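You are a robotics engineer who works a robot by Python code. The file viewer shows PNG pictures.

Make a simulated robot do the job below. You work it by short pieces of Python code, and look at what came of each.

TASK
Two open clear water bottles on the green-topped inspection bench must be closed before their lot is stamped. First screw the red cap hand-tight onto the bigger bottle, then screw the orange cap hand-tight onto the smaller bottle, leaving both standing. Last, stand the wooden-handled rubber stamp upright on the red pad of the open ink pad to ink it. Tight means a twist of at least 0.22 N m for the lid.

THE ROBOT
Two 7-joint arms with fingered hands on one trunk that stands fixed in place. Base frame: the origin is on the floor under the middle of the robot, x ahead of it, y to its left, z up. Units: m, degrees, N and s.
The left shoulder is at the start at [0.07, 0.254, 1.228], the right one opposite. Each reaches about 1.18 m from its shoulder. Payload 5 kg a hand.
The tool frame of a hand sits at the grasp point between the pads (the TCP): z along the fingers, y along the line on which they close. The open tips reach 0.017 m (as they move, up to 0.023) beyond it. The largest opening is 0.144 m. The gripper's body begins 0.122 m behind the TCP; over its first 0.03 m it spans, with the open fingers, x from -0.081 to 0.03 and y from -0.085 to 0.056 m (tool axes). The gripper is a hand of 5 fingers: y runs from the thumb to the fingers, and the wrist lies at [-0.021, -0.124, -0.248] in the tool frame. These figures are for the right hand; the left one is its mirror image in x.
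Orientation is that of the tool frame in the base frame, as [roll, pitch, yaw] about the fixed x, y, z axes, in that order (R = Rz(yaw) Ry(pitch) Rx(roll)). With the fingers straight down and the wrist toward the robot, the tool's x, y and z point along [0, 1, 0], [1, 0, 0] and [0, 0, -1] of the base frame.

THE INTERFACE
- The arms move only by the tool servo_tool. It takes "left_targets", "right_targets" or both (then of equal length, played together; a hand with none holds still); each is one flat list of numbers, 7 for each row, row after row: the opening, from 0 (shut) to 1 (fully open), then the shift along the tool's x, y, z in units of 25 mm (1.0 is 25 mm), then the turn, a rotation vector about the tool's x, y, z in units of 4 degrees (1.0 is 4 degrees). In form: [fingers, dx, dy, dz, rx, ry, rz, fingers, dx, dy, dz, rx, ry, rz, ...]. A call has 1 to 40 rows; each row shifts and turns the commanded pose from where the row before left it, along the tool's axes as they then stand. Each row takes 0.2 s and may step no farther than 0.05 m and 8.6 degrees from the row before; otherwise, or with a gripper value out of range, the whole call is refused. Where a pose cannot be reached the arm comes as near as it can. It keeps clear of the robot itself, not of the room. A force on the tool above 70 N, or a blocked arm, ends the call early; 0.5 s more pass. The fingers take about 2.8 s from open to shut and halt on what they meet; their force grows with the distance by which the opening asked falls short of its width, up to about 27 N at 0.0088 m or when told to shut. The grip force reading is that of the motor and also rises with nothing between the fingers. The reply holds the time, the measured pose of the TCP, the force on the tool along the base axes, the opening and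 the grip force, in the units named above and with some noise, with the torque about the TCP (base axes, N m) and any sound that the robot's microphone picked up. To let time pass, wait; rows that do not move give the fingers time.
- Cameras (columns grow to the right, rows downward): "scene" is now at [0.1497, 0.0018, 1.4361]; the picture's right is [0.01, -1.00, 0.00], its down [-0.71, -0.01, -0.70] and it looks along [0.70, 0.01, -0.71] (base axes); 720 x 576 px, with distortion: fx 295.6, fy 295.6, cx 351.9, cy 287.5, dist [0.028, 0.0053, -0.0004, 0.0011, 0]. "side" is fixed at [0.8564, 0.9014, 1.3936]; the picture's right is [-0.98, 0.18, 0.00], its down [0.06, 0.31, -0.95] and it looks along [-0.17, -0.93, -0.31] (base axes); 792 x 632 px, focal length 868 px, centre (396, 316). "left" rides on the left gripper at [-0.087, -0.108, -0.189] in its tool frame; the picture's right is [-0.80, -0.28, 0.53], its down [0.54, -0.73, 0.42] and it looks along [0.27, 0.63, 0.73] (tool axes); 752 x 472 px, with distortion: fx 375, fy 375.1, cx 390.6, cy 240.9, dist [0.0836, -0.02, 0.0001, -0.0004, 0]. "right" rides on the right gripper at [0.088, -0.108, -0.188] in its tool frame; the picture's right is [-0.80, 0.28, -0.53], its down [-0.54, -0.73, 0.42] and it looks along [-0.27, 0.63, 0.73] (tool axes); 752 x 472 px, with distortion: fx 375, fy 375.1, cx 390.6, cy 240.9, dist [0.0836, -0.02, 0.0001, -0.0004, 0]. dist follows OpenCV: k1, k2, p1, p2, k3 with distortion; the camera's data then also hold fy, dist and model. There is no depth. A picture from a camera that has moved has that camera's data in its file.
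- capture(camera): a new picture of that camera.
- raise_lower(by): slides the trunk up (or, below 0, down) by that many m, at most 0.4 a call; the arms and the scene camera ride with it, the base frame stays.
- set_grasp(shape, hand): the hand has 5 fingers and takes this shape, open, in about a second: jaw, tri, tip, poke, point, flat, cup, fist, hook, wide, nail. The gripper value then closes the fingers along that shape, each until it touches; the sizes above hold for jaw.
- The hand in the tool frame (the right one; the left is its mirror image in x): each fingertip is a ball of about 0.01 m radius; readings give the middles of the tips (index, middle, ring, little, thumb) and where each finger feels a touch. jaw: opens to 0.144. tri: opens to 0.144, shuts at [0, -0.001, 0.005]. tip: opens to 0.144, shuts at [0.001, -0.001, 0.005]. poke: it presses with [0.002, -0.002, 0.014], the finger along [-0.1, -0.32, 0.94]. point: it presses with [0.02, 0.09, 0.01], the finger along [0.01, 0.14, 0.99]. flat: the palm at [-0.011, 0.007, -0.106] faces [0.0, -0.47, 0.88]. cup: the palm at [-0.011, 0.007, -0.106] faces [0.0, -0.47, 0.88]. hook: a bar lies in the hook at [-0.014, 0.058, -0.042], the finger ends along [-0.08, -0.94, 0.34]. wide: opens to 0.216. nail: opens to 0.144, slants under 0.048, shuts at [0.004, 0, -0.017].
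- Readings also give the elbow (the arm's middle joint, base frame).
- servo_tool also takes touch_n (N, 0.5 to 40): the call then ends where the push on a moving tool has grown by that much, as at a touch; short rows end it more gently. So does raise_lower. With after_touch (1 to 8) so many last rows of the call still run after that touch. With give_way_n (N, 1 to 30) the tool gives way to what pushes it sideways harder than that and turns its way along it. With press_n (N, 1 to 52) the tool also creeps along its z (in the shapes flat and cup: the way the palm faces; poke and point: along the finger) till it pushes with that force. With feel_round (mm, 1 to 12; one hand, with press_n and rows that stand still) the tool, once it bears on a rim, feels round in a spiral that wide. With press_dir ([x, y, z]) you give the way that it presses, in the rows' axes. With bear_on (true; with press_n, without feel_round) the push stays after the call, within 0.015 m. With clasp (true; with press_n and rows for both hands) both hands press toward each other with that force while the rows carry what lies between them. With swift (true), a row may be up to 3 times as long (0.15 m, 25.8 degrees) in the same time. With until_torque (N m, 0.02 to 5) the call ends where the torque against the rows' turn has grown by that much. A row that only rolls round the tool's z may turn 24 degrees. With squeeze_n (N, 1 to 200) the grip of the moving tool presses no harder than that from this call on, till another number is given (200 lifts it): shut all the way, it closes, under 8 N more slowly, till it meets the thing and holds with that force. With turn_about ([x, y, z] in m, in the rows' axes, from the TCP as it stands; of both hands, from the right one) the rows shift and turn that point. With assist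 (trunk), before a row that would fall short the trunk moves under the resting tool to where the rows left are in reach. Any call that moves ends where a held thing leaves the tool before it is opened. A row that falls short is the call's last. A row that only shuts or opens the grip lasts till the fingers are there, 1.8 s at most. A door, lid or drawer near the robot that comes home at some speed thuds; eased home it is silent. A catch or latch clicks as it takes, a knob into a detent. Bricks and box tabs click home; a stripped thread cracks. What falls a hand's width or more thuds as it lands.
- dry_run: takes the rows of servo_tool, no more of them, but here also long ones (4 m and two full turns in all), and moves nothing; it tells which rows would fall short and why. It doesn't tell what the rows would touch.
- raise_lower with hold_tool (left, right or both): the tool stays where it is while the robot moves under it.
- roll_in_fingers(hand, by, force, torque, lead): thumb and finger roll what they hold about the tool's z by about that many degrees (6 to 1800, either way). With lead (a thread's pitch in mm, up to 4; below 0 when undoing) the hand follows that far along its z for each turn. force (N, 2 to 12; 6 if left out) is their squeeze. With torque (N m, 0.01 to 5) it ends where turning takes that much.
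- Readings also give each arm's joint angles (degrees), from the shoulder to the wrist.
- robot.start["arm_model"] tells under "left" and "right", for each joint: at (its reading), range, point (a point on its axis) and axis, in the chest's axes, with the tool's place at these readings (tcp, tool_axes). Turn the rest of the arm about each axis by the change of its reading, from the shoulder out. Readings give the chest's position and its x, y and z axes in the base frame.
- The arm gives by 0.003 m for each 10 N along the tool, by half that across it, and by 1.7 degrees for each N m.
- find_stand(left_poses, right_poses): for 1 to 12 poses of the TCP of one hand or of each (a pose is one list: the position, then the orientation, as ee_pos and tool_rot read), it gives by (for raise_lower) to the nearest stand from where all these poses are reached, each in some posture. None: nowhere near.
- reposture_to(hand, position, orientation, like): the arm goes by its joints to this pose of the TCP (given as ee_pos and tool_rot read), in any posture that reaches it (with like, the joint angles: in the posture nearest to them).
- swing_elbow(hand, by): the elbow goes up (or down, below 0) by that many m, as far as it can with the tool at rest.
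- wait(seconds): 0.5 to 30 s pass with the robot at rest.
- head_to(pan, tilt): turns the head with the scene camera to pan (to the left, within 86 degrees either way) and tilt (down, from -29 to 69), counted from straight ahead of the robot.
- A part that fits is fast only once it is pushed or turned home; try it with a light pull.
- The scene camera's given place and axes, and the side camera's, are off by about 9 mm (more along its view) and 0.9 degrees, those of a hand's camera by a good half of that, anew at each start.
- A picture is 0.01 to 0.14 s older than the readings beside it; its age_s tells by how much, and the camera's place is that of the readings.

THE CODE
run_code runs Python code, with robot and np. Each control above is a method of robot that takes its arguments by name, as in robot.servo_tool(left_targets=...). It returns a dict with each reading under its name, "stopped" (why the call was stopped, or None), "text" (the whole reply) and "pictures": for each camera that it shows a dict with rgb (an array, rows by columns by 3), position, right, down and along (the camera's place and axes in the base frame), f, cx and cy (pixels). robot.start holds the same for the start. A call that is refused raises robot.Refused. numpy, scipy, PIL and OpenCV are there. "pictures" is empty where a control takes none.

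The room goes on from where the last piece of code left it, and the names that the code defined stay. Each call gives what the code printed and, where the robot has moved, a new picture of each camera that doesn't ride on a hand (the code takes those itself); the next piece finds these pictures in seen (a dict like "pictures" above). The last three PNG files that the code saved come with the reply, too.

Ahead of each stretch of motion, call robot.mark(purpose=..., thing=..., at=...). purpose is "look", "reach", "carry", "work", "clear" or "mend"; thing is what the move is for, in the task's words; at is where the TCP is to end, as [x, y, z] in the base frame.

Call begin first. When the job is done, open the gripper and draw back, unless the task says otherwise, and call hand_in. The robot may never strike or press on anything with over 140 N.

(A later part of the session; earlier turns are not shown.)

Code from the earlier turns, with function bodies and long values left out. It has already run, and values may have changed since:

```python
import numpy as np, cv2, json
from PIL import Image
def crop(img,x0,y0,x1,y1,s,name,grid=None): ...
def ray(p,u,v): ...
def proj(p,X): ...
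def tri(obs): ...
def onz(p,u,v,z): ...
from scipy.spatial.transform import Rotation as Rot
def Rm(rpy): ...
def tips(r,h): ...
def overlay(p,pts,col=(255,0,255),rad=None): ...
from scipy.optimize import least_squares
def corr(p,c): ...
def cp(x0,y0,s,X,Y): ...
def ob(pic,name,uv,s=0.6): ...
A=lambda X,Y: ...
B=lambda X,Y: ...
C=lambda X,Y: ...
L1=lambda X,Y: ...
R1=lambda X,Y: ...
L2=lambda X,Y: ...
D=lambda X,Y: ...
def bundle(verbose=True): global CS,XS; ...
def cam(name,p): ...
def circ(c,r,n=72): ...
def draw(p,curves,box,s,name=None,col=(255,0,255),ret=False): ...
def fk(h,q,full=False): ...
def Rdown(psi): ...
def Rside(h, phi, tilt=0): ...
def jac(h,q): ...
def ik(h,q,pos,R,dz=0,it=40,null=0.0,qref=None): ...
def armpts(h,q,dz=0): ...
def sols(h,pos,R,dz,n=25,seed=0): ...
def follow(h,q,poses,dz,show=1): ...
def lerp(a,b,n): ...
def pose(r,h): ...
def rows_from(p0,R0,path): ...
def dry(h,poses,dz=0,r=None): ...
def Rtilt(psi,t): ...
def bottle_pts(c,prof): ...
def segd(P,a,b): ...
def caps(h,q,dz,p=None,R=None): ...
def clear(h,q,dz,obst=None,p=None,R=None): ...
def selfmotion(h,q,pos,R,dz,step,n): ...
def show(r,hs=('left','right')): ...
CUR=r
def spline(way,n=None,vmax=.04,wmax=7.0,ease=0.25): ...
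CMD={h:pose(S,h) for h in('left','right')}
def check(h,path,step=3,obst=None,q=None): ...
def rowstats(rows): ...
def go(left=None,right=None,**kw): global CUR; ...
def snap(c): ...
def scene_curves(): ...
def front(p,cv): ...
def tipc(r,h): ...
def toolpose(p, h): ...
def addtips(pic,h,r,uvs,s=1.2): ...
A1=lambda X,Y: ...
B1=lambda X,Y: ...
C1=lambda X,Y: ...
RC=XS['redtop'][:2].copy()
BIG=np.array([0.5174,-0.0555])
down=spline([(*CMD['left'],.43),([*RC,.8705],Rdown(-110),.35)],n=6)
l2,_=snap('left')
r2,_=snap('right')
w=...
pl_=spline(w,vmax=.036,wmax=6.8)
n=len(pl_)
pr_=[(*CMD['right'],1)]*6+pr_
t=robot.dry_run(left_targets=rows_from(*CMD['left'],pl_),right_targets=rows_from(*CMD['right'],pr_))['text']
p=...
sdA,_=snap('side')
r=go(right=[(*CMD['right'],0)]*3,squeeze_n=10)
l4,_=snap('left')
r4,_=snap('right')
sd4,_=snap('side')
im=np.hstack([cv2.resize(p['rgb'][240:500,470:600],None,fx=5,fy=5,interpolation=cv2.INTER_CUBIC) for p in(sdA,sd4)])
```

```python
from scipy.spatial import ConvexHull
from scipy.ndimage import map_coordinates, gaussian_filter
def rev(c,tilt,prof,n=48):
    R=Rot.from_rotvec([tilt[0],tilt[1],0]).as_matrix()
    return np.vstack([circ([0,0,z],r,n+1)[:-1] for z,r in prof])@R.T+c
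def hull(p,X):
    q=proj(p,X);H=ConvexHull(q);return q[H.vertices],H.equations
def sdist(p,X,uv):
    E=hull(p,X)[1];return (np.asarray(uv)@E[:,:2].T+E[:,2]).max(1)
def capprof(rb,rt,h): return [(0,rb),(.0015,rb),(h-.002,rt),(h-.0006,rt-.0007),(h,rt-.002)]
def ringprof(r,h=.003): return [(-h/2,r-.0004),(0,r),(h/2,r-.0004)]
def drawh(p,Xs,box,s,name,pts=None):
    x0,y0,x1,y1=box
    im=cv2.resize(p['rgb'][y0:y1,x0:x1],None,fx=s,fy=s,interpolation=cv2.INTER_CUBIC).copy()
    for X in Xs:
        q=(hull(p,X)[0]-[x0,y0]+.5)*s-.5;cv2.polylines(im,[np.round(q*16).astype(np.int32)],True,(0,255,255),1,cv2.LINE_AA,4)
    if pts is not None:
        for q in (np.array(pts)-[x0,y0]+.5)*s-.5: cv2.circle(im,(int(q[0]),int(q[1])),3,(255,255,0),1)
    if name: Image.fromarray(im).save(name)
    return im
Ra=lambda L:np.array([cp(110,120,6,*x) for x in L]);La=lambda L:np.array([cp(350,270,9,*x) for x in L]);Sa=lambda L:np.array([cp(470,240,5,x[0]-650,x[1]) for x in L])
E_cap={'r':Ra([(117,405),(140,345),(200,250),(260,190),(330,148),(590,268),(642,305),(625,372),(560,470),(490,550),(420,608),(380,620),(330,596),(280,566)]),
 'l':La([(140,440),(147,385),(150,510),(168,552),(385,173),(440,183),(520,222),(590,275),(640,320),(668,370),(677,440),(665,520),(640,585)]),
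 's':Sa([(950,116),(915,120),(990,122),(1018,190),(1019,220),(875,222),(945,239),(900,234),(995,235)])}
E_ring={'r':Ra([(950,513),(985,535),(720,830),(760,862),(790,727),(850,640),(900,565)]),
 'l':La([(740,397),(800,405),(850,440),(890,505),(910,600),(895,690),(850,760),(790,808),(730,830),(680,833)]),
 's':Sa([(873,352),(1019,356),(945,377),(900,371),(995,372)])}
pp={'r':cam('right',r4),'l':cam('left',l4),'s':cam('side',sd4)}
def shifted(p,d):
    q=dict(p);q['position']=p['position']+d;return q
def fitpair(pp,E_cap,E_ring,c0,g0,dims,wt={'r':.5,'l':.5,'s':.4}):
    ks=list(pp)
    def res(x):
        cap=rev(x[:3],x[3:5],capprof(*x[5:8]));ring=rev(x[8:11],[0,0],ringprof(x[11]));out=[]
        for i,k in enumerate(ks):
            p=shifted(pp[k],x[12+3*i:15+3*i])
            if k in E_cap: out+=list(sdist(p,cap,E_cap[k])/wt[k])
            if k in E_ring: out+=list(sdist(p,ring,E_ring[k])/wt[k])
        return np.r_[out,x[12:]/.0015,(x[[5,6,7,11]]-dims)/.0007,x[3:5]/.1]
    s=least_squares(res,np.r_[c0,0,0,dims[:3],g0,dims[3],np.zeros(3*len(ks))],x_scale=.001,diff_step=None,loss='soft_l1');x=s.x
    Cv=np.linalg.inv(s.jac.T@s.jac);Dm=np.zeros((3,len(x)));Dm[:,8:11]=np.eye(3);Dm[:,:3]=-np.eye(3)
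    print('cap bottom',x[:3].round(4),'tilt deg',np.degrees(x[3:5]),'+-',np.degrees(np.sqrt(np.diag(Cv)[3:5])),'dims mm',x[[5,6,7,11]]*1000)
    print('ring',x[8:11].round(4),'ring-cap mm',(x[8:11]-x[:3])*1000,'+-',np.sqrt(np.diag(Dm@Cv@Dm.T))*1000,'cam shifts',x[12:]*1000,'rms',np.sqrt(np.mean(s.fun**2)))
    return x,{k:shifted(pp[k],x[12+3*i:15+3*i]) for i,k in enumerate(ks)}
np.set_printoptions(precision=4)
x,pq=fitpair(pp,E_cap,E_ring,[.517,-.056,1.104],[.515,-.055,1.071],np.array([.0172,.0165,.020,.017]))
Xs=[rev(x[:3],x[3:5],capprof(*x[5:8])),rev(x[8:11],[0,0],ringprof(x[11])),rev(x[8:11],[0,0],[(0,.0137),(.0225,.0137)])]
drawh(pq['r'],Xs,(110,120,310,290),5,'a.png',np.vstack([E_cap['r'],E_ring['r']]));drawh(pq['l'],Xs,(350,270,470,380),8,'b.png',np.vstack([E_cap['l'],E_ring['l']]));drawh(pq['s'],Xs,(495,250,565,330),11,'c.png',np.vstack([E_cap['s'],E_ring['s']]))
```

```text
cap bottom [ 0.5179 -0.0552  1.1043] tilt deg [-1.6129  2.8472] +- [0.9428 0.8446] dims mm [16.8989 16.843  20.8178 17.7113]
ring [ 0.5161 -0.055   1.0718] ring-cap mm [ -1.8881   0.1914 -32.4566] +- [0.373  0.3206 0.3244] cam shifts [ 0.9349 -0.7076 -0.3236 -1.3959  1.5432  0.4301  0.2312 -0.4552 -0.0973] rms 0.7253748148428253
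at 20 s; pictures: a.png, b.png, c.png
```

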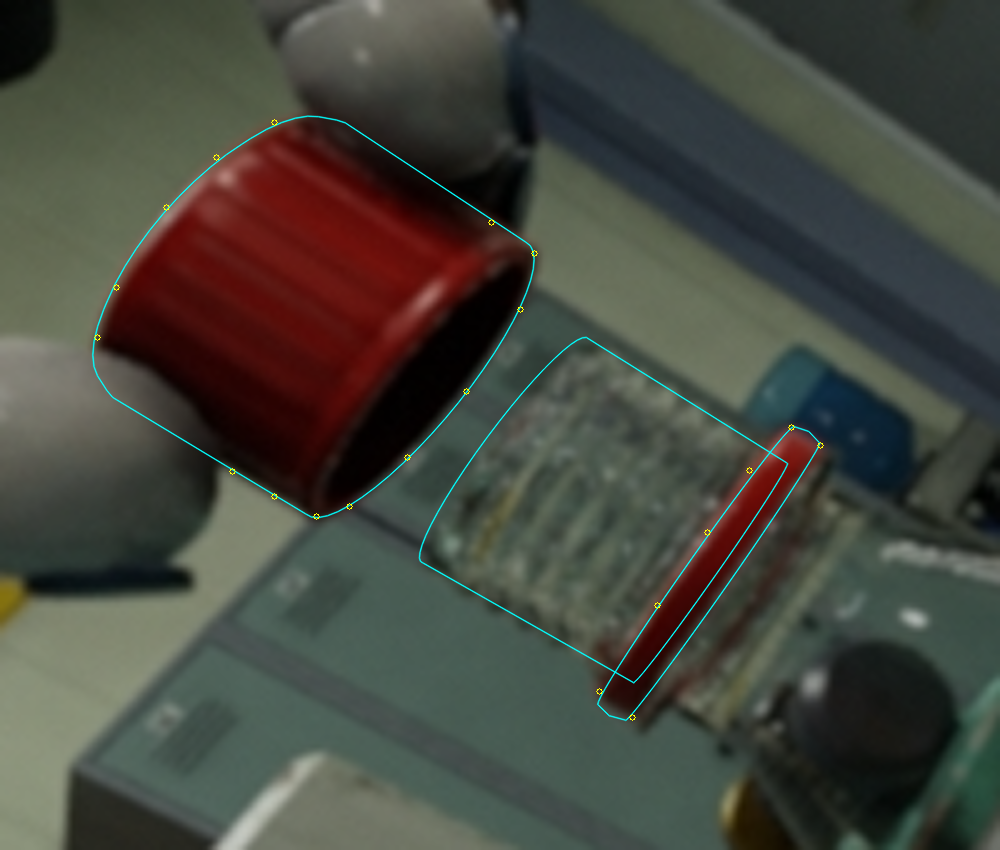

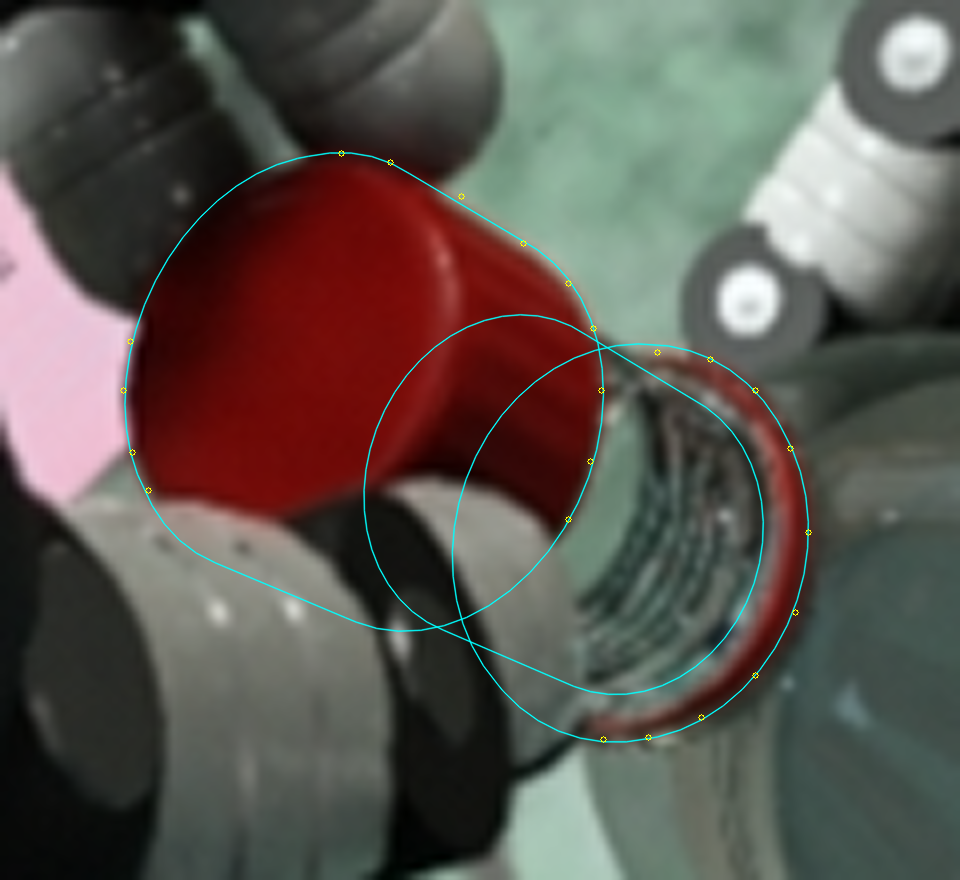

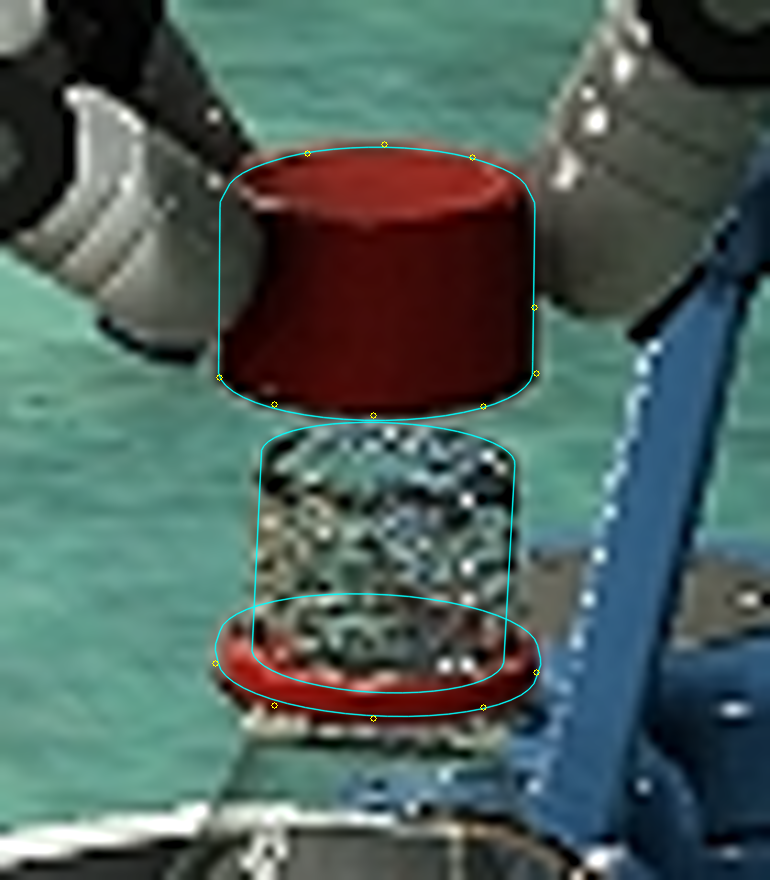

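```python
p0,R0=CMD['left'];capb=x[:3].copy()
dR=Rot.from_rotvec(np.radians([1.3,-2.5,0]))
def about(p,R,c,dRm,shift): return c+shift+dRm@(p-c),dRm@R
sh=np.array([-.0021,.0001,0])
pth=[]
for f,dz in[(.5,-.002),(1,-.005),(1,-.008)]+[(1,-z) for z in np.arange(.011,.0325,.0025)]:
    p,R=about(p0,R0,capb,Rot.from_rotvec(dR.as_rotvec()*f).as_matrix(),sh*f+[0,0,dz]);pth.append((p,R,0))
robot.mark(purpose='carry',thing='red cap',at=[float(v) for v in pth[-1][0]])
r=go(pth,touch_n=3);show(r)
LASTPATH=pth
l5,_=snap('left');r5,_=snap('right');sd5,_=snap('side')
crop(r5['rgb'],130,130,330,300,6,'a.png',10);crop(l5['rgb'],350,270,470,380,8,'b.png',10);crop(sd5['rgb'],480,250,580,340,10,'c.png',10)
```

```text
left meas-cmd mm [-1.7828 -0.875   6.6323] deg [-0.0784  0.1028 -0.032 ]
t 22.4 stopped stopped in row 12 (left hand): the force on the tool changed by as much as was asked; the commanded pose now lies on the row's line, as far along as the tool got chest [0.0054, -0.0008, 1.448]
   left_ee_pos [0.5137, -0.0577, 1.0986]
   left_tool_rot [178.0, -1.8, 75.0]
   left_ft_force [0.4, 0.1, -0.7]
   left_moment [0.02, 0.02, -0.01]
   left_gripper_width 0.0275
   left_finger_force 11.4
   left_shape tri
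   left_fingertips [[-0.0127, 0.0202, 0.0049], [0.013, 0.0224, 0.0054], [0.0361, -0.0061, -0.0921], [0.0526, -0.0083, -0.0998], [-0.001, -0.0243, 0.0043]]
   left_touch [[-0.0079, 0.0149, 0.0049], [0.0089, 0.0158, 0.0034], None, None, [0.0013, -0.0167, 0.0037]]
   left_joint angles [37.9, 15.0, -60.3, 133.2, 11.6, -112.2, 54.0]
   left_elbow [0.3665, 0.3475, 1.0978]
   left joints allow a turn about the tool's z of [260.0, 0.0]
   right_ee_pos [0.5173, -0.051, 0.9747]
   right_tool_rot [112.6, -89.9, 157.4]
   right_ft_force [0.6, 0.7, 0.3]
   right_moment [-0.02, -0.01, -0.05]
   right_gripper_width 0.0667
   right_finger_force 9.7
   right_shape jaw
   right_fingertips [[0.0077, 0.0418, 0.0041], [-0.0171, 0.0425, 0.0044], [-0.039, 0.0424, -0.0003], [-0.0604, 0.0407, -0.0168], [-0.0006, -0.0473, 0.0045]]
   right_touch [[0.0076, 0.0343, 0.0049], [-0.0161, 0.0331, 0.0049], [-0.0394, 0.0353, 0.0008], None, [0.0015, -0.039, 0.0027]]
   right_joint angles [-18.0, 11.5, -3.6, 107.6, 101.2, -46.1, -2.2]
   right_elbow [-0.0373, -0.3461, 1.0003]
  * stopped in row 12 (left hand) the force on the tool changed by as much as was asked; the commanded pose now lies on the row's line, as far along as the tool got
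at 22 s; pictures: scene, side, a.png, b.png, c.png
```

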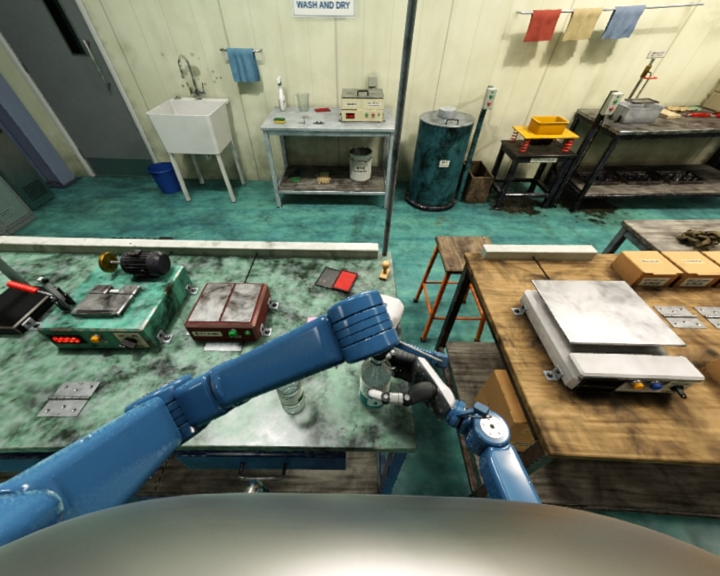

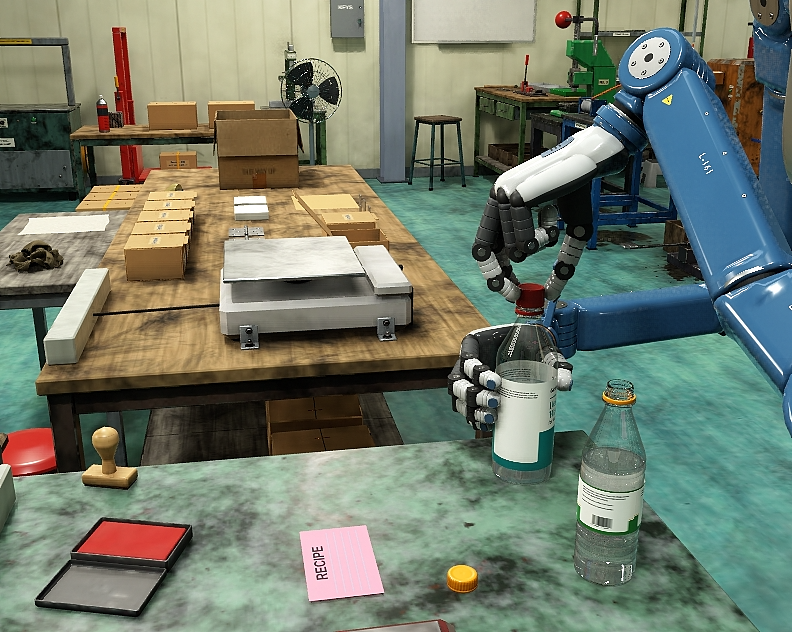

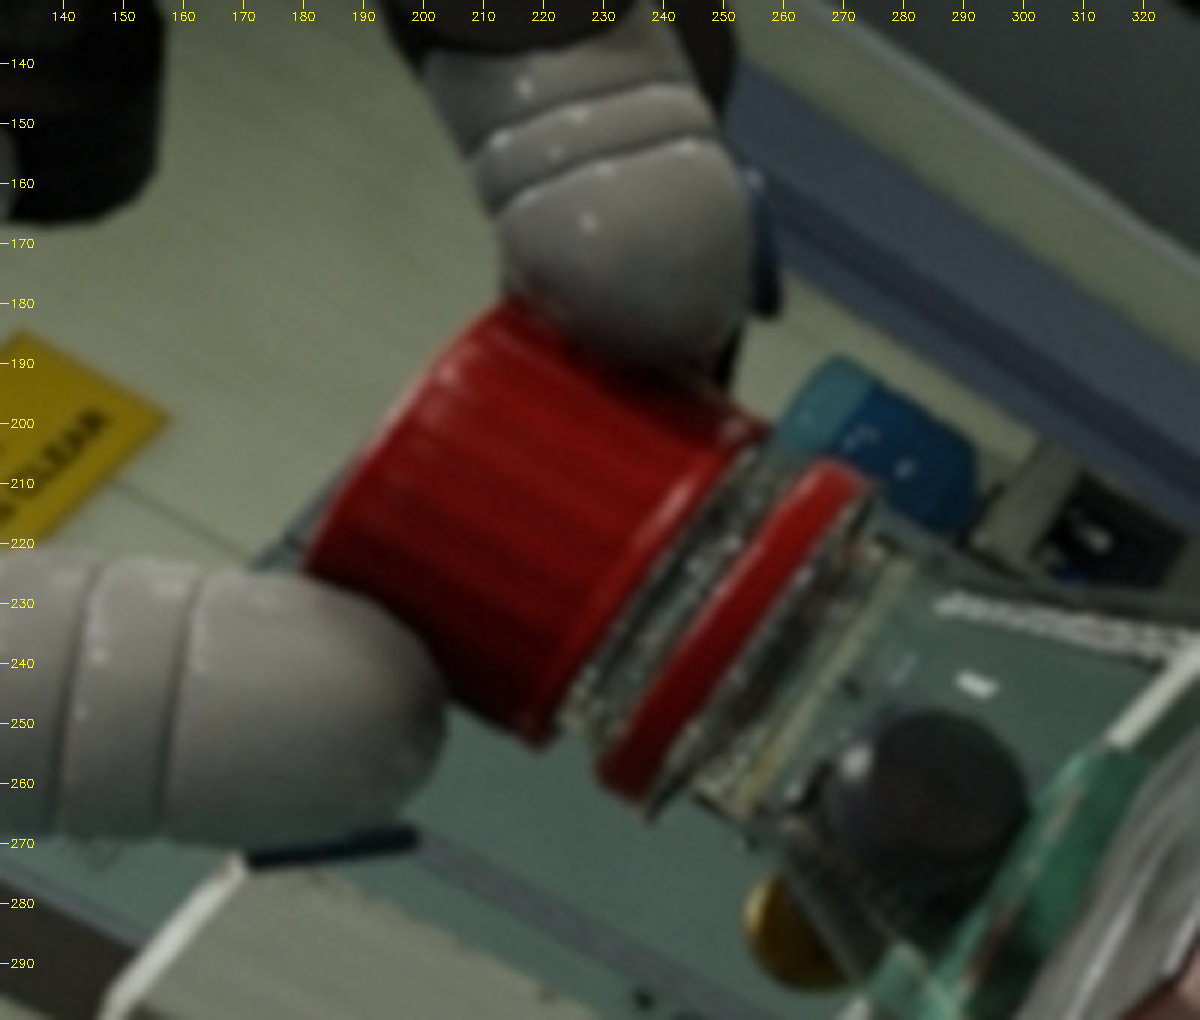

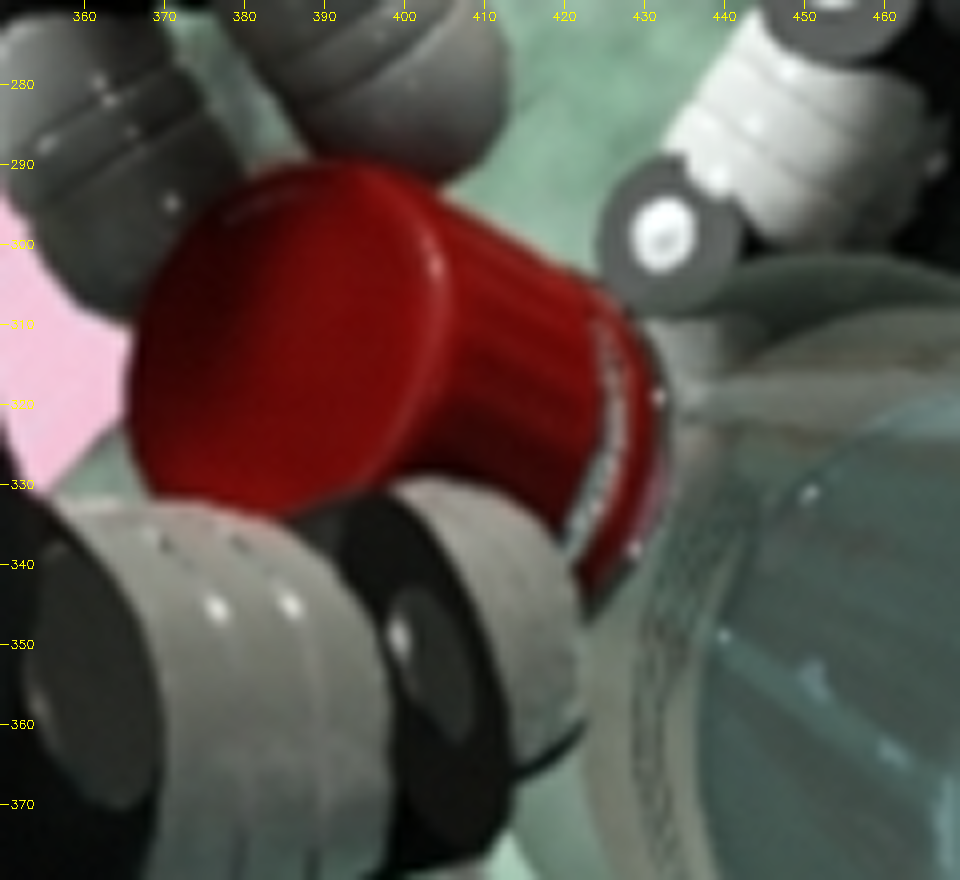

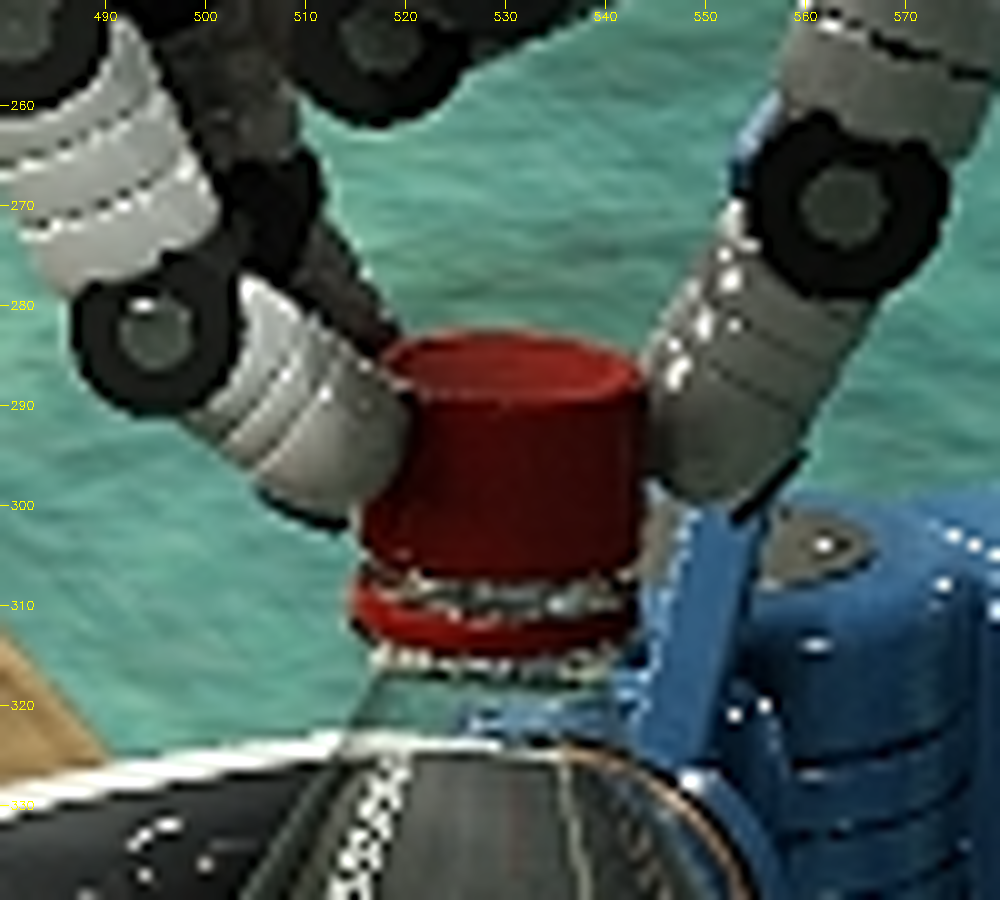

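```python
def Rz(a): return Rot.from_rotvec([0,0,np.radians(a)]).as_matrix()
def turnpath(h,ctool,total,step=8.3,g=0,ramp=(.45,.8),dz=0):
    p0,R0=CMD[h];c=p0+R0@np.array(ctool)
    n=int(np.ceil((abs(total)/step-2*sum(ramp))))
    v=np.array(list(ramp)+[1]*max(n,0)+list(ramp)[::-1]);a=np.cumsum(v)/v.sum()
    return [(*about(p0,R0,c,Rz(total*k),np.array([0,0,dz*k])),g) for k in a]
CT=[.0023,.0008,.004]
pth=turnpath('left',CT,-160)
check('left',pth,5);print(rowstats(rows_from(*CMD['left'],pth)))
t=robot.dry_run(left_targets=rows_from(*CMD['left'],pth))['text'];print(t)
def look3(tag=None):
    l,_=snap('left');r_,_=snap('right');s,_=snap('side');return l,r_,s
if t.startswith('every row'):
    robot.mark(purpose='work',thing='red cap',at=[float(v) for v in pth[-1][0]])
    r=go(pth,press_n=4,until_torque=.15);show(r)
    l6,r6,sd6=look3()
    crop(r6['rgb'],130,130,330,300,5,'a.png',10);crop(l6['rgb'],330,250,490,400,6,'b.png',10);crop(sd6['rgb'],440,240,600,500,4,'c.png',10)
```

```text
0 [ 0.5136 -0.0576  1.0986] 0 [  38   16  -60  133   14 -110   51] 0.0 elb [0.3674 0.3543 1.0974] 0.063 ('palm', 'big')
5 [ 0.5127 -0.0561  1.0986] 0 [ 42  26 -56 131  43 -85  20] 0.0 elb [0.3723 0.4366 1.1371] 0.063 ('palm', 'big')
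10 [ 0.513  -0.0543  1.0986] 0 [ 49  28 -57 119  76 -78 -25] 0.0 elb [0.4033 0.4497 1.1801] 0.063 ('palm', 'big')
15 [ 0.5144 -0.0531  1.0986] 0 [ 56  21 -61 104  97 -93 -64] 0.0 elb [0.4494 0.3943 1.2085] 0.063 ('palm', 'big')
20 [ 0.516  -0.0531  1.0986] 0 [  61   13  -66   94  103 -110  -91] 0.0 elb [0.4821 0.3299 1.2352] 0.063 ('palm', 'big')
left worst (np.float64(0.063), 'palm', 'big')
(21, np.float64(0.00037189624135524463), np.float64(8.205128205128224))
every row is in reach
left fingertips at the last pose, as now bent (base frame): [[0.494, -0.042, 1.093], [0.495, -0.068, 1.094], [0.528, -0.086, 1.192], [0.532, -0.102, 1.199], [0.54, -0.05, 1.093]]
left meas-cmd mm [ 2.1413 -0.0941 -3.3   ] deg [-0.0178  0.1991  0.1937]
t 27.0 stopped None chest [0.0049, -0.0019, 1.4464]
   left_ee_pos [0.5181, -0.0532, 1.0953]
   left_tool_rot [177.8, -1.8, -84.8]
   left_ft_force [-0.4, 0.7, 4.5]
   left_moment [0.07, -0.03, 0.03]
   left_gripper_width 0.0271
   left_finger_force 12.1
   left_shape tri
   left_fingertips [[-0.0124, 0.021, 0.0045], [0.0123, 0.0231, 0.0055], [0.0361, -0.0061, -0.0921], [0.0526, -0.0083, -0.0998], [0.0004, -0.0243, 0.0037]]
   left_touch [[-0.0064, 0.0151, 0.0047], [0.0088, 0.0164, 0.0037], None, None, [0.0011, -0.0156, 0.0032]]
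   left_joint angles [60.1, 13.2, -65.3, 94.8, 102.2, -110.9, -90.8]
   left_elbow [0.4785, 0.334, 1.23]
   left joints allow a turn about the tool's z of [90.0, -170.0]
   right_ee_pos [0.5173, -0.0516, 0.9747]
   right_tool_rot [101.0, -89.8, 168.9]
   right_ft_force [0.5, 0.0, 0.4]
   right_moment [-0.02, -0.08, -0.05]
   right_gripper_width 0.0655
   right_finger_force 10.4
   right_shape jaw
   right_fingertips [[0.0093, 0.0424, 0.0065], [-0.0171, 0.0425, 0.0044], [-0.039, 0.0424, -0.0003], [-0.0604, 0.0407, -0.0168], [0.0013, -0.047, 0.0054]]
   right_touch [[0.0087, 0.0344, 0.0045], [-0.016, 0.0344, 0.0048], [-0.0379, 0.034, -0.0008], None, [0.0015, -0.0397, 0.0025]]
   right_joint angles [-18.1, 11.5, -3.5, 107.6, 101.3, -46.2, -2.4]
   right_elbow [-0.0403, -0.3448, 0.9993]
at 27 s; pictures: scene, side, a.png, b.png, c.png
```

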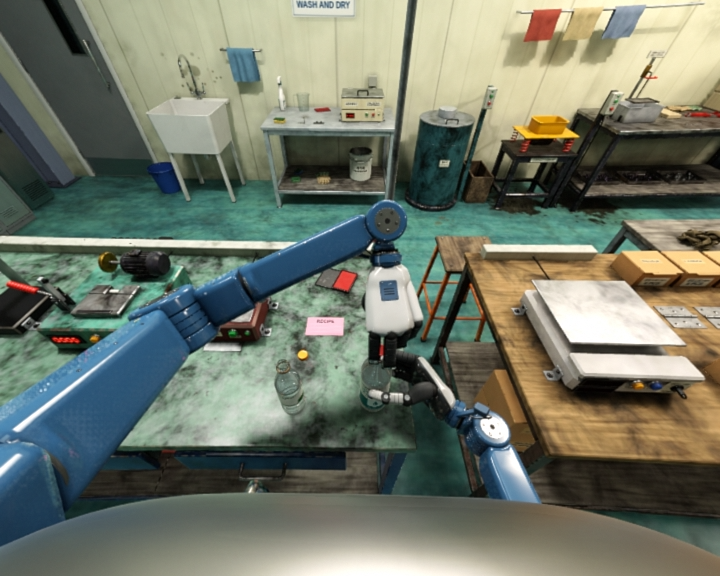

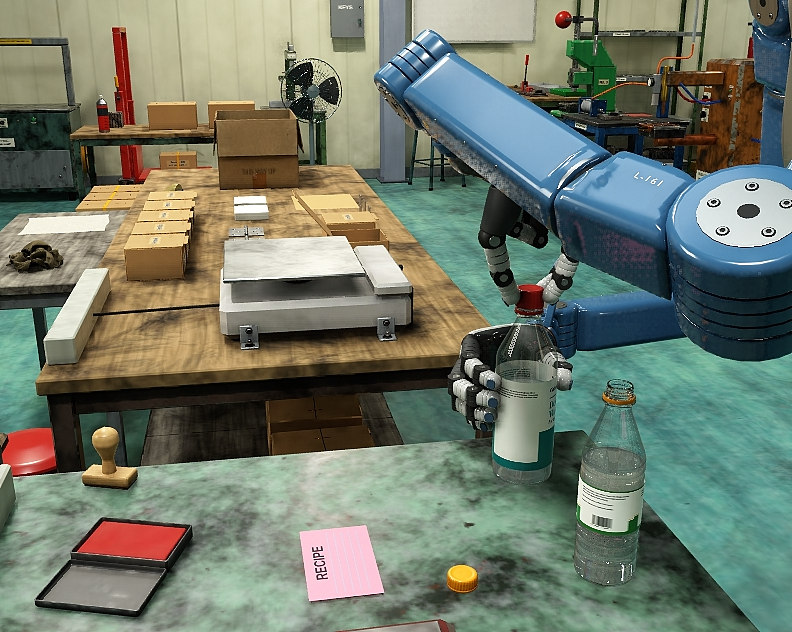

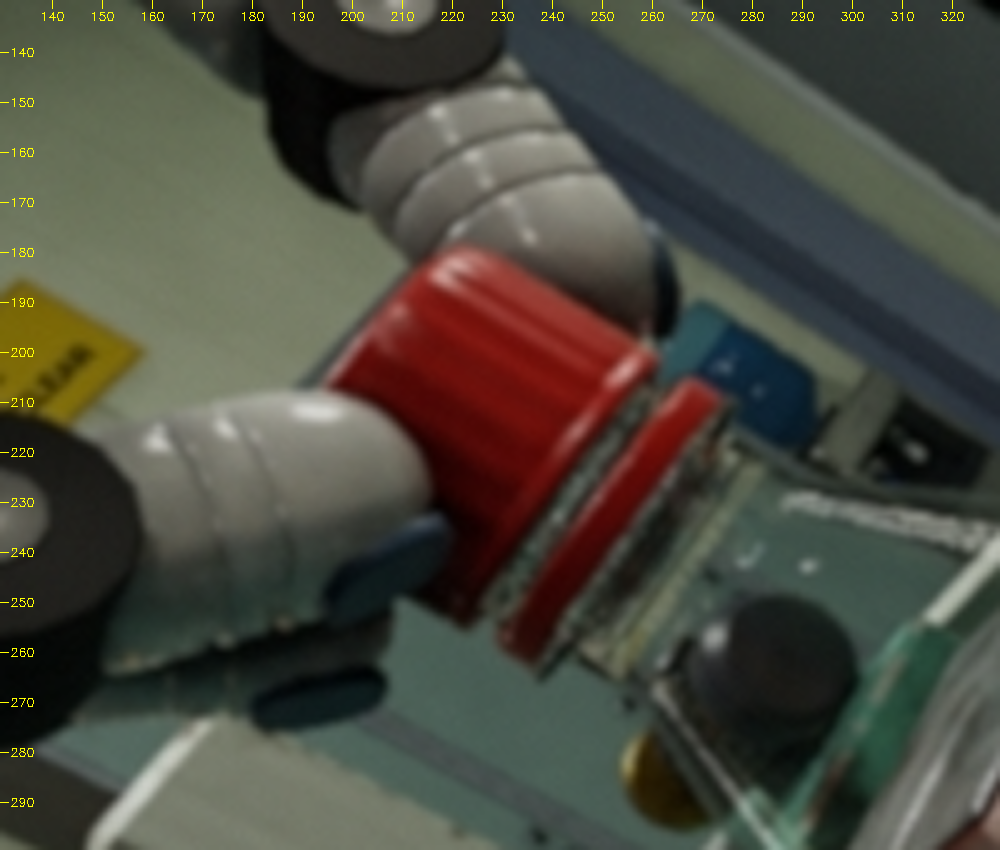

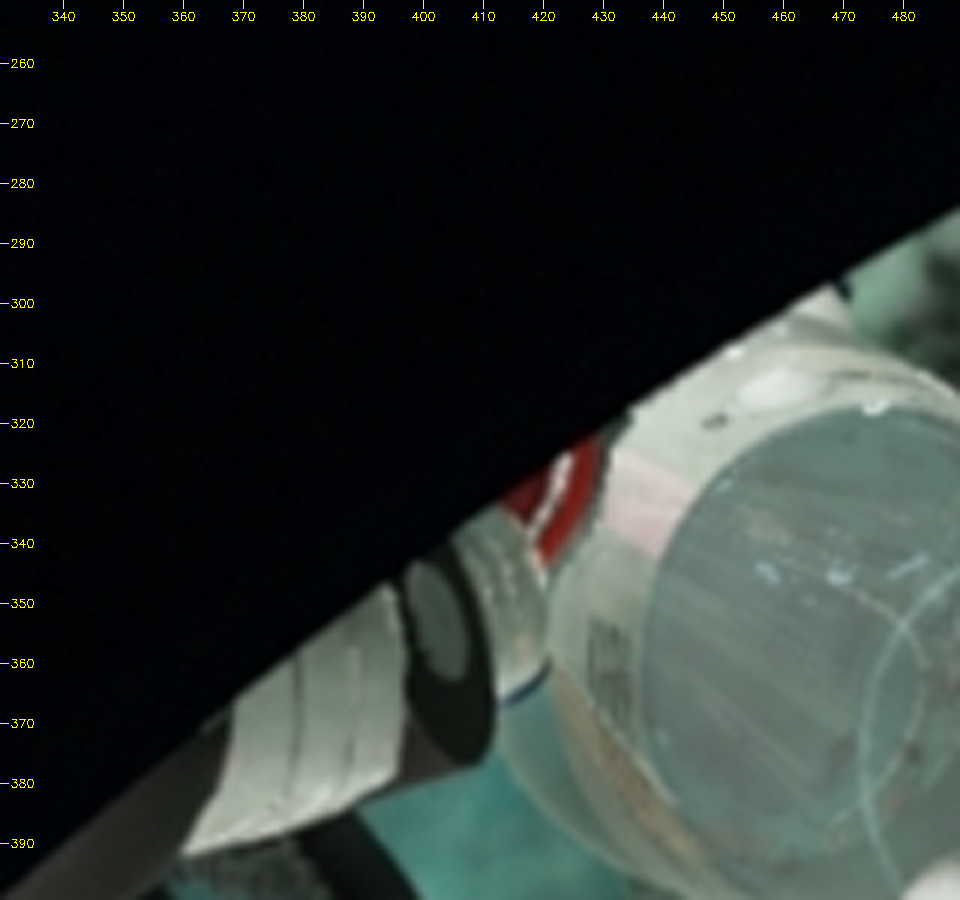

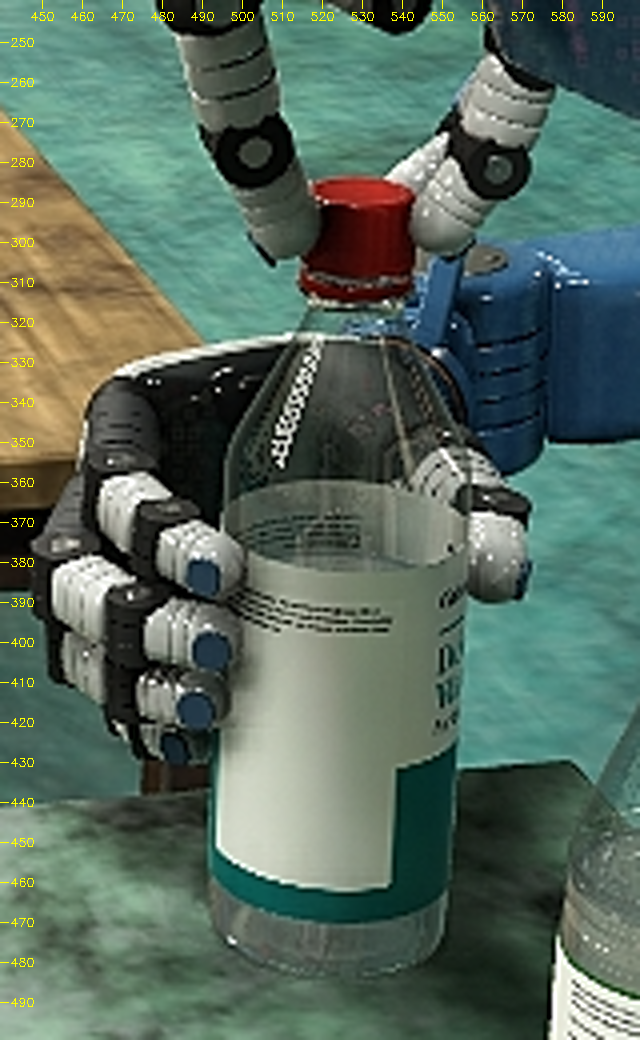

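```python
def hold(h,g,n=1): return [(*CMD[h],g)]*n
robot.mark(purpose='work',thing='red cap',at=[.515,-.057,1.095])
p0,R0=CMD['left']
first=[(p0+[0,0,.0005],R0,.37),(p0+[0,0,.001],R0,.37),(p0+[0,0,.001],R0,.37)]
keep=CMD['left'];CMD['left']=(p0+[0,0,.001],R0)
back=turnpath('left',CT,160,g=.37,dz=-.0015);CMD['left']=keep
r=go(first+back);show(r,['left'])
if not r['stopped']:
    r=go(hold('left',0,2),hold('right',0,2),squeeze_n=14);show(r)
    l7,r7,sd7=look3()
    crop(r7['rgb'],130,130,330,300,5,'a.png',10);crop(l7['rgb'],330,250,490,400,6,'b.png',10)
```

```text
left meas-cmd mm [-0.6302 -0.4005 -0.4   ] deg [ 0.0912 -0.4376 -0.0133]
t 33.3 stopped None chest [0.0052, -0.0022, 1.4462]
   left_ee_pos [0.5152, -0.0582, 1.0944]
   left_tool_rot [177.4, -2.0, 75.2]
   left_ft_force [0.1, -0.1, -0.7]
   left_moment [-0.02, -0.04, 0.01]
   left_gripper_width 0.0549
   left_finger_force 0.0
   left_shape tri
   left_fingertips [[-0.0121, 0.037, 0.0052], [0.0121, 0.0369, 0.0047], [0.0343, -0.0097, -0.0781], [0.0519, -0.0119, -0.0862], [0.0002, -0.0374, 0.0037]]
   left_joint angles [46.3, 19.0, -68.4, 133.1, 17.3, -109.4, 64.2]
   left_elbow [0.4106, 0.3759, 1.1428]
   left joints allow a turn about the tool's z of [260.0, -10.0]
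left meas-cmd mm [-0.5302 -0.2005 -0.3   ] deg [ 0.3354 -0.2957 -0.107 ]
right meas-cmd mm [-0.7  1.4 -0.2] deg [-0.2219 -0.3328  0.    ]
t 35.4 stopped None chest [0.0052, -0.0019, 1.4462]
   left_ee_pos [0.5153, -0.058, 1.0945]
   left_tool_rot [177.6, -2.2, 75.1]
   left_ft_force [-0.1, 0.7, 0.2]
   left_mean force [0.16, -0.1, 0.04]
   left_moment [-0.01, 0.02, 0.03]
   left_gripper_width 0.0292
   left_finger_force 10.1
   left_shape tri
   left_fingertips [[-0.0129, 0.022, 0.0046], [0.0114, 0.0239, 0.0048], [0.0354, -0.0104, -0.0829], [0.0517, -0.0106, -0.092], [0.0, -0.0248, 0.0045]]
   left_touch [[-0.0082, 0.0152, 0.0046], [0.0086, 0.0169, 0.0046], None, None, [0.0001, -0.0165, 0.0037]]
   left_joint angles [46.4, 19.0, -68.4, 133.0, 17.5, -109.6, 64.1]
   left_elbow [0.4078, 0.3772, 1.1459]
   left joints allow a turn about the tool's z of [260.0, -10.0]
   right_ee_pos [0.5173, -0.0511, 0.9748]
   right_tool_rot [123.7, -89.6, 146.3]
   right_ft_force [1.1, 0.7, 0.4]
   right_mean force [-0.13, 0.38, -0.06]
   right_moment [-0.04, -0.13, 0.0]
   right_gripper_width 0.0661
   right_finger_force 13.8
   right_shape jaw
   right_fingertips [[0.0076, 0.042, 0.0066], [-0.0161, 0.0422, 0.0053], [-0.039, 0.0424, -0.0003], [-0.0606, 0.0399, -0.0174], [0.0016, -0.0468, 0.0039]]
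   right_touch [[0.0079, 0.0344, 0.0057], [-0.016, 0.0343, 0.0046], [-0.0378, 0.0358, -0.0003], [-0.0601, 0.0333, -0.0144], [0.0009, -0.0388, 0.0035]]
   right_joint angles [-18.0, 11.5, -3.6, 107.6, 101.3, -46.2, -2.4]
   right_elbow [-0.0376, -0.3452, 0.9994]
   right joints allow a turn about the tool's z of [170.0, -170.0]
at 35 s; pictures: scene, side, a.png, b.png
```

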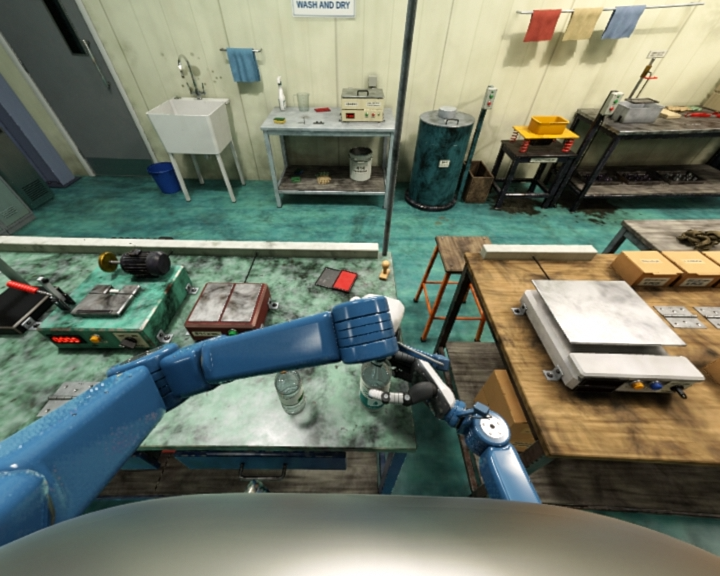

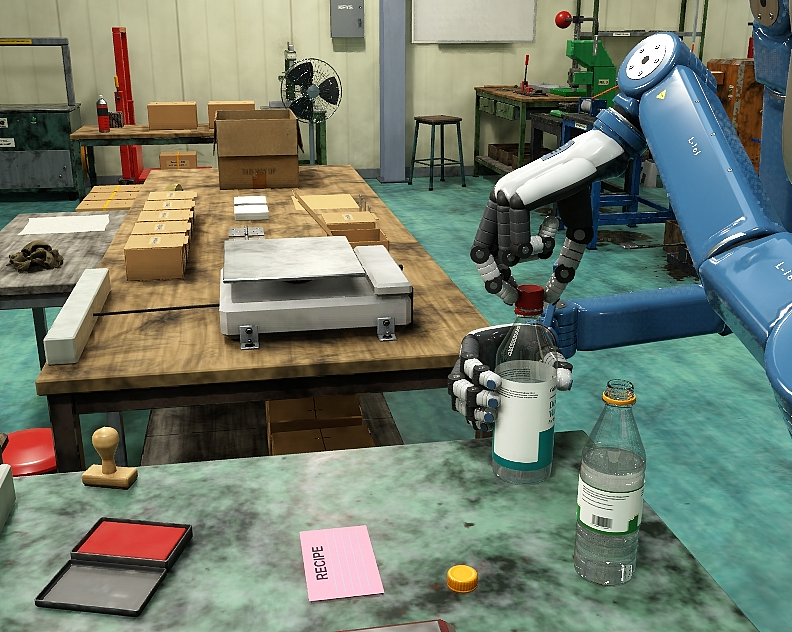

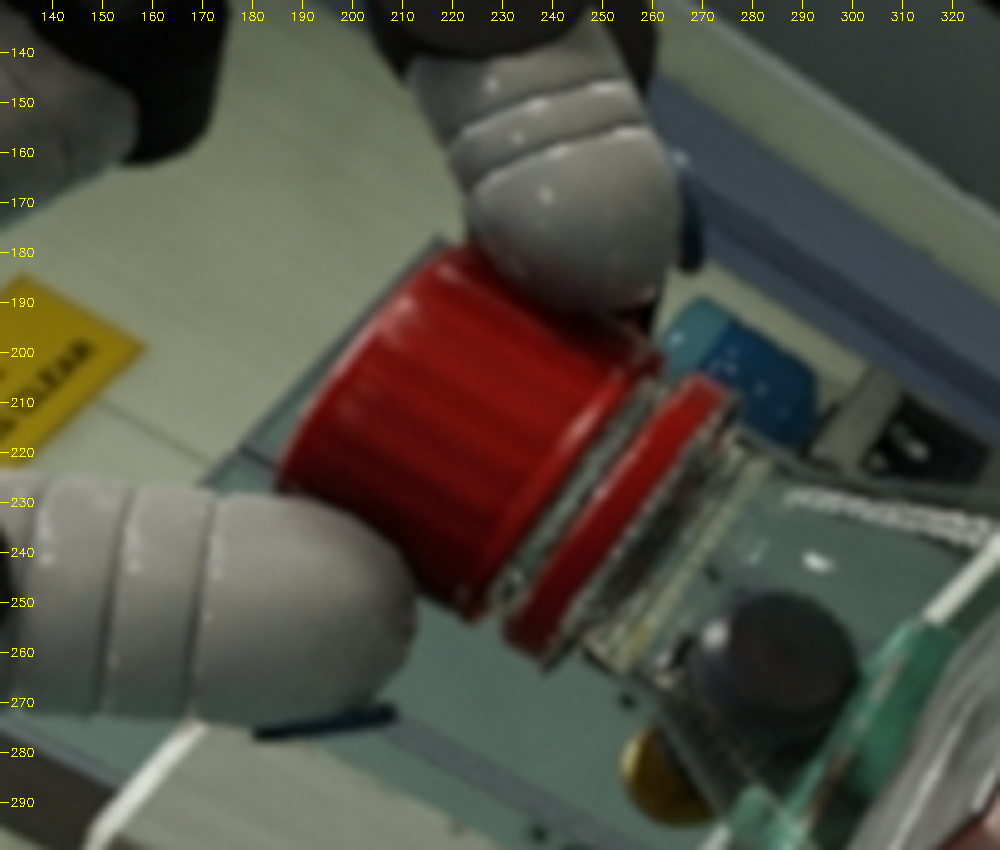

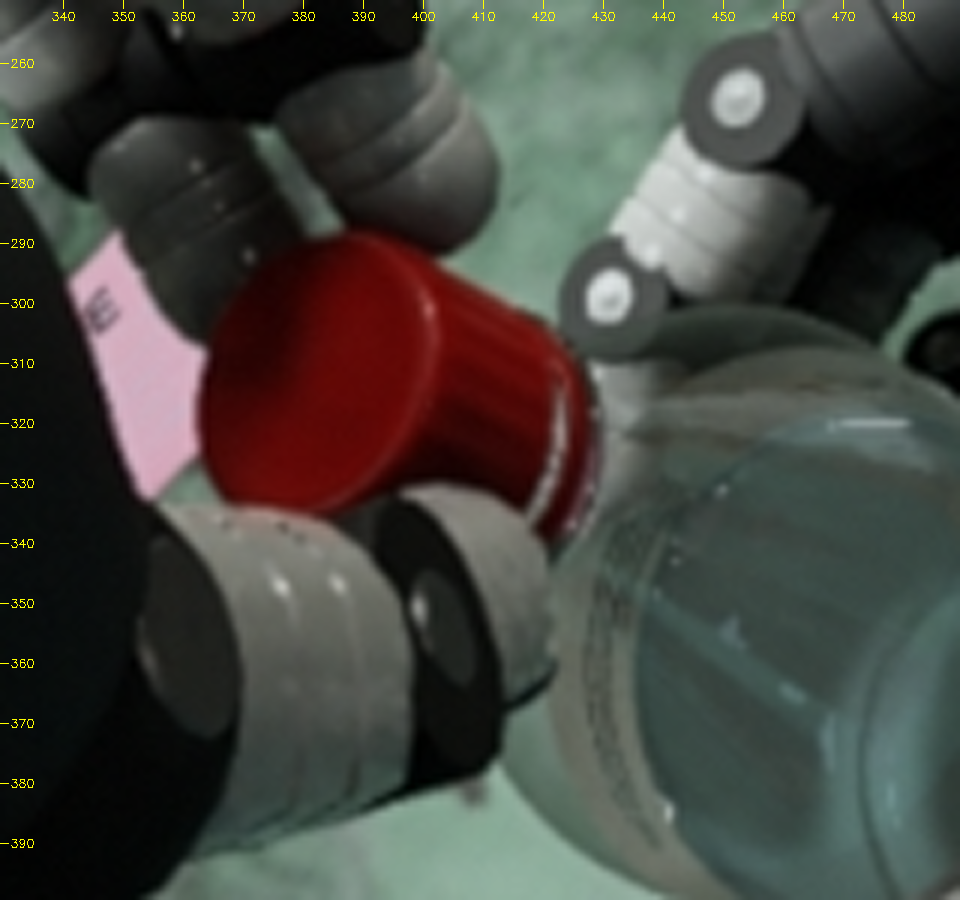

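```python
CT=[.002,.0007,.004]
pth=turnpath('left',CT,-165,ramp=(.3,.6,.85))
check('left',pth,7)
t=robot.dry_run(left_targets=rows_from(*CMD['left'],pth))['text'];print(t)
if t.startswith('every row'):
    robot.mark(purpose='work',thing='red cap',at=[float(v) for v in pth[-1][0]])
    r=go(pth,press_n=3,until_torque=.18);show(r)
    l8,r8,sd8=look3()
    crop(r8['rgb'],130,130,330,300,5,'a.png',10);crop(sd8['rgb'],440,240,600,500,4,'c.png',10)
```

```text
0 [ 0.5158 -0.0577  1.0948] 0 [  47   20  -68  133   19 -107   62] 0.0 elb [0.4066 0.3828 1.1458] 0.059 ('palm', 'big')
7 [ 0.5149 -0.0559  1.0948] 0 [ 53  33 -66 128  55 -72  14] 0.0 elb [0.4057 0.4809 1.2095] 0.059 ('palm', 'big')
14 [ 0.516  -0.054   1.0948] 0 [ 61  28 -69 109  97 -78 -52] 0.0 elb [0.4518 0.4426 1.2492] 0.06 ('palm', 'big')
21 [ 0.518  -0.0538  1.0948] 0 [  67   15  -74   93  108 -105  -96] 0.0 elb [0.4989 0.3394 1.2765] 0.06 ('palm', 'big')
22 [ 0.518  -0.0538  1.0948] 0 [  68   14  -75   93  108 -106  -97] 0.0 elb [0.5004 0.3346 1.278 ] 0.06 ('palm', 'big')
left worst (np.float64(0.059), 'palm', 'big')
every row is in reach
left fingertips at the last pose, as now bent (base frame): [[0.495, -0.041, 1.089], [0.492, -0.066, 1.089], [0.529, -0.087, 1.177], [0.53, -0.103, 1.186], [0.541, -0.054, 1.088]]
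left meas-cmd mm [-3.443   0.9374 -0.8   ] deg [-0.3868 -0.6355 49.614 ]
t 39.3 stopped stopped in row 17 (left hand): the torque grew by the amount asked; the commanded pose is now the measured one chest [0.006, 0.0007, 1.4464]
   left_ee_pos [0.5146, -0.0529, 1.094]
   left_tool_rot [178.2, -2.4, -40.2]
   left_ft_force [-0.8, -0.7, -0.2]
   left_moment [0.01, 0.02, 0.18]
   left_gripper_width 0.0272
   left_finger_force 13.8
   left_shape tri
   left_fingertips [[-0.0123, 0.0213, 0.0045], [0.0128, 0.0236, 0.0045], [0.0361, -0.0063, -0.0932], [0.0528, -0.0077, -0.0997], [-0.0044, -0.0239, 0.0039]]
   left_touch [[-0.0064, 0.0151, 0.0049], [0.0095, 0.0162, 0.0037], None, None, [-0.002, -0.0165, 0.0039]]
   left_joint angles [60.0, 26.5, -67.5, 108.1, 97.3, -81.2, -56.2]
   left_elbow [0.4504, 0.4321, 1.2405]
   left joints allow a turn about the tool's z of [140.0, -130.0]
   right_ee_pos [0.5175, -0.0509, 0.9746]
   right_tool_rot [123.7, -89.6, 145.5]
   right_ft_force [1.3, -0.6, -0.4]
   right_moment [-0.05, -0.13, -0.23]
   right_gripper_width 0.0654
   right_finger_force 14.2
   right_shape jaw
   right_fingertips [[0.0076, 0.042, 0.0066], [-0.0161, 0.0422, 0.0053], [-0.039, 0.0424, -0.0003], [-0.0585, 0.0399, -0.0177], [0.0016, -0.0468, 0.0039]]
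   right_touch [[0.0081, 0.033, 0.0046], [-0.0168, 0.0339, 0.005], [-0.0375, 0.0339, -0.0008], [-0.0593, 0.0332, -0.014], [0.0007, -0.0395, 0.003]]
   right_joint angles [-18.4, 11.2, -3.4, 107.9, 101.0, -45.6, -2.6]
   right_elbow [-0.04, -0.3417, 1.0023]
  * stopped in row 17 (left hand) the torque grew by the amount asked; the commanded pose is now the measured one
at 39 s; pictures: scene, side, a.png, c.png
```

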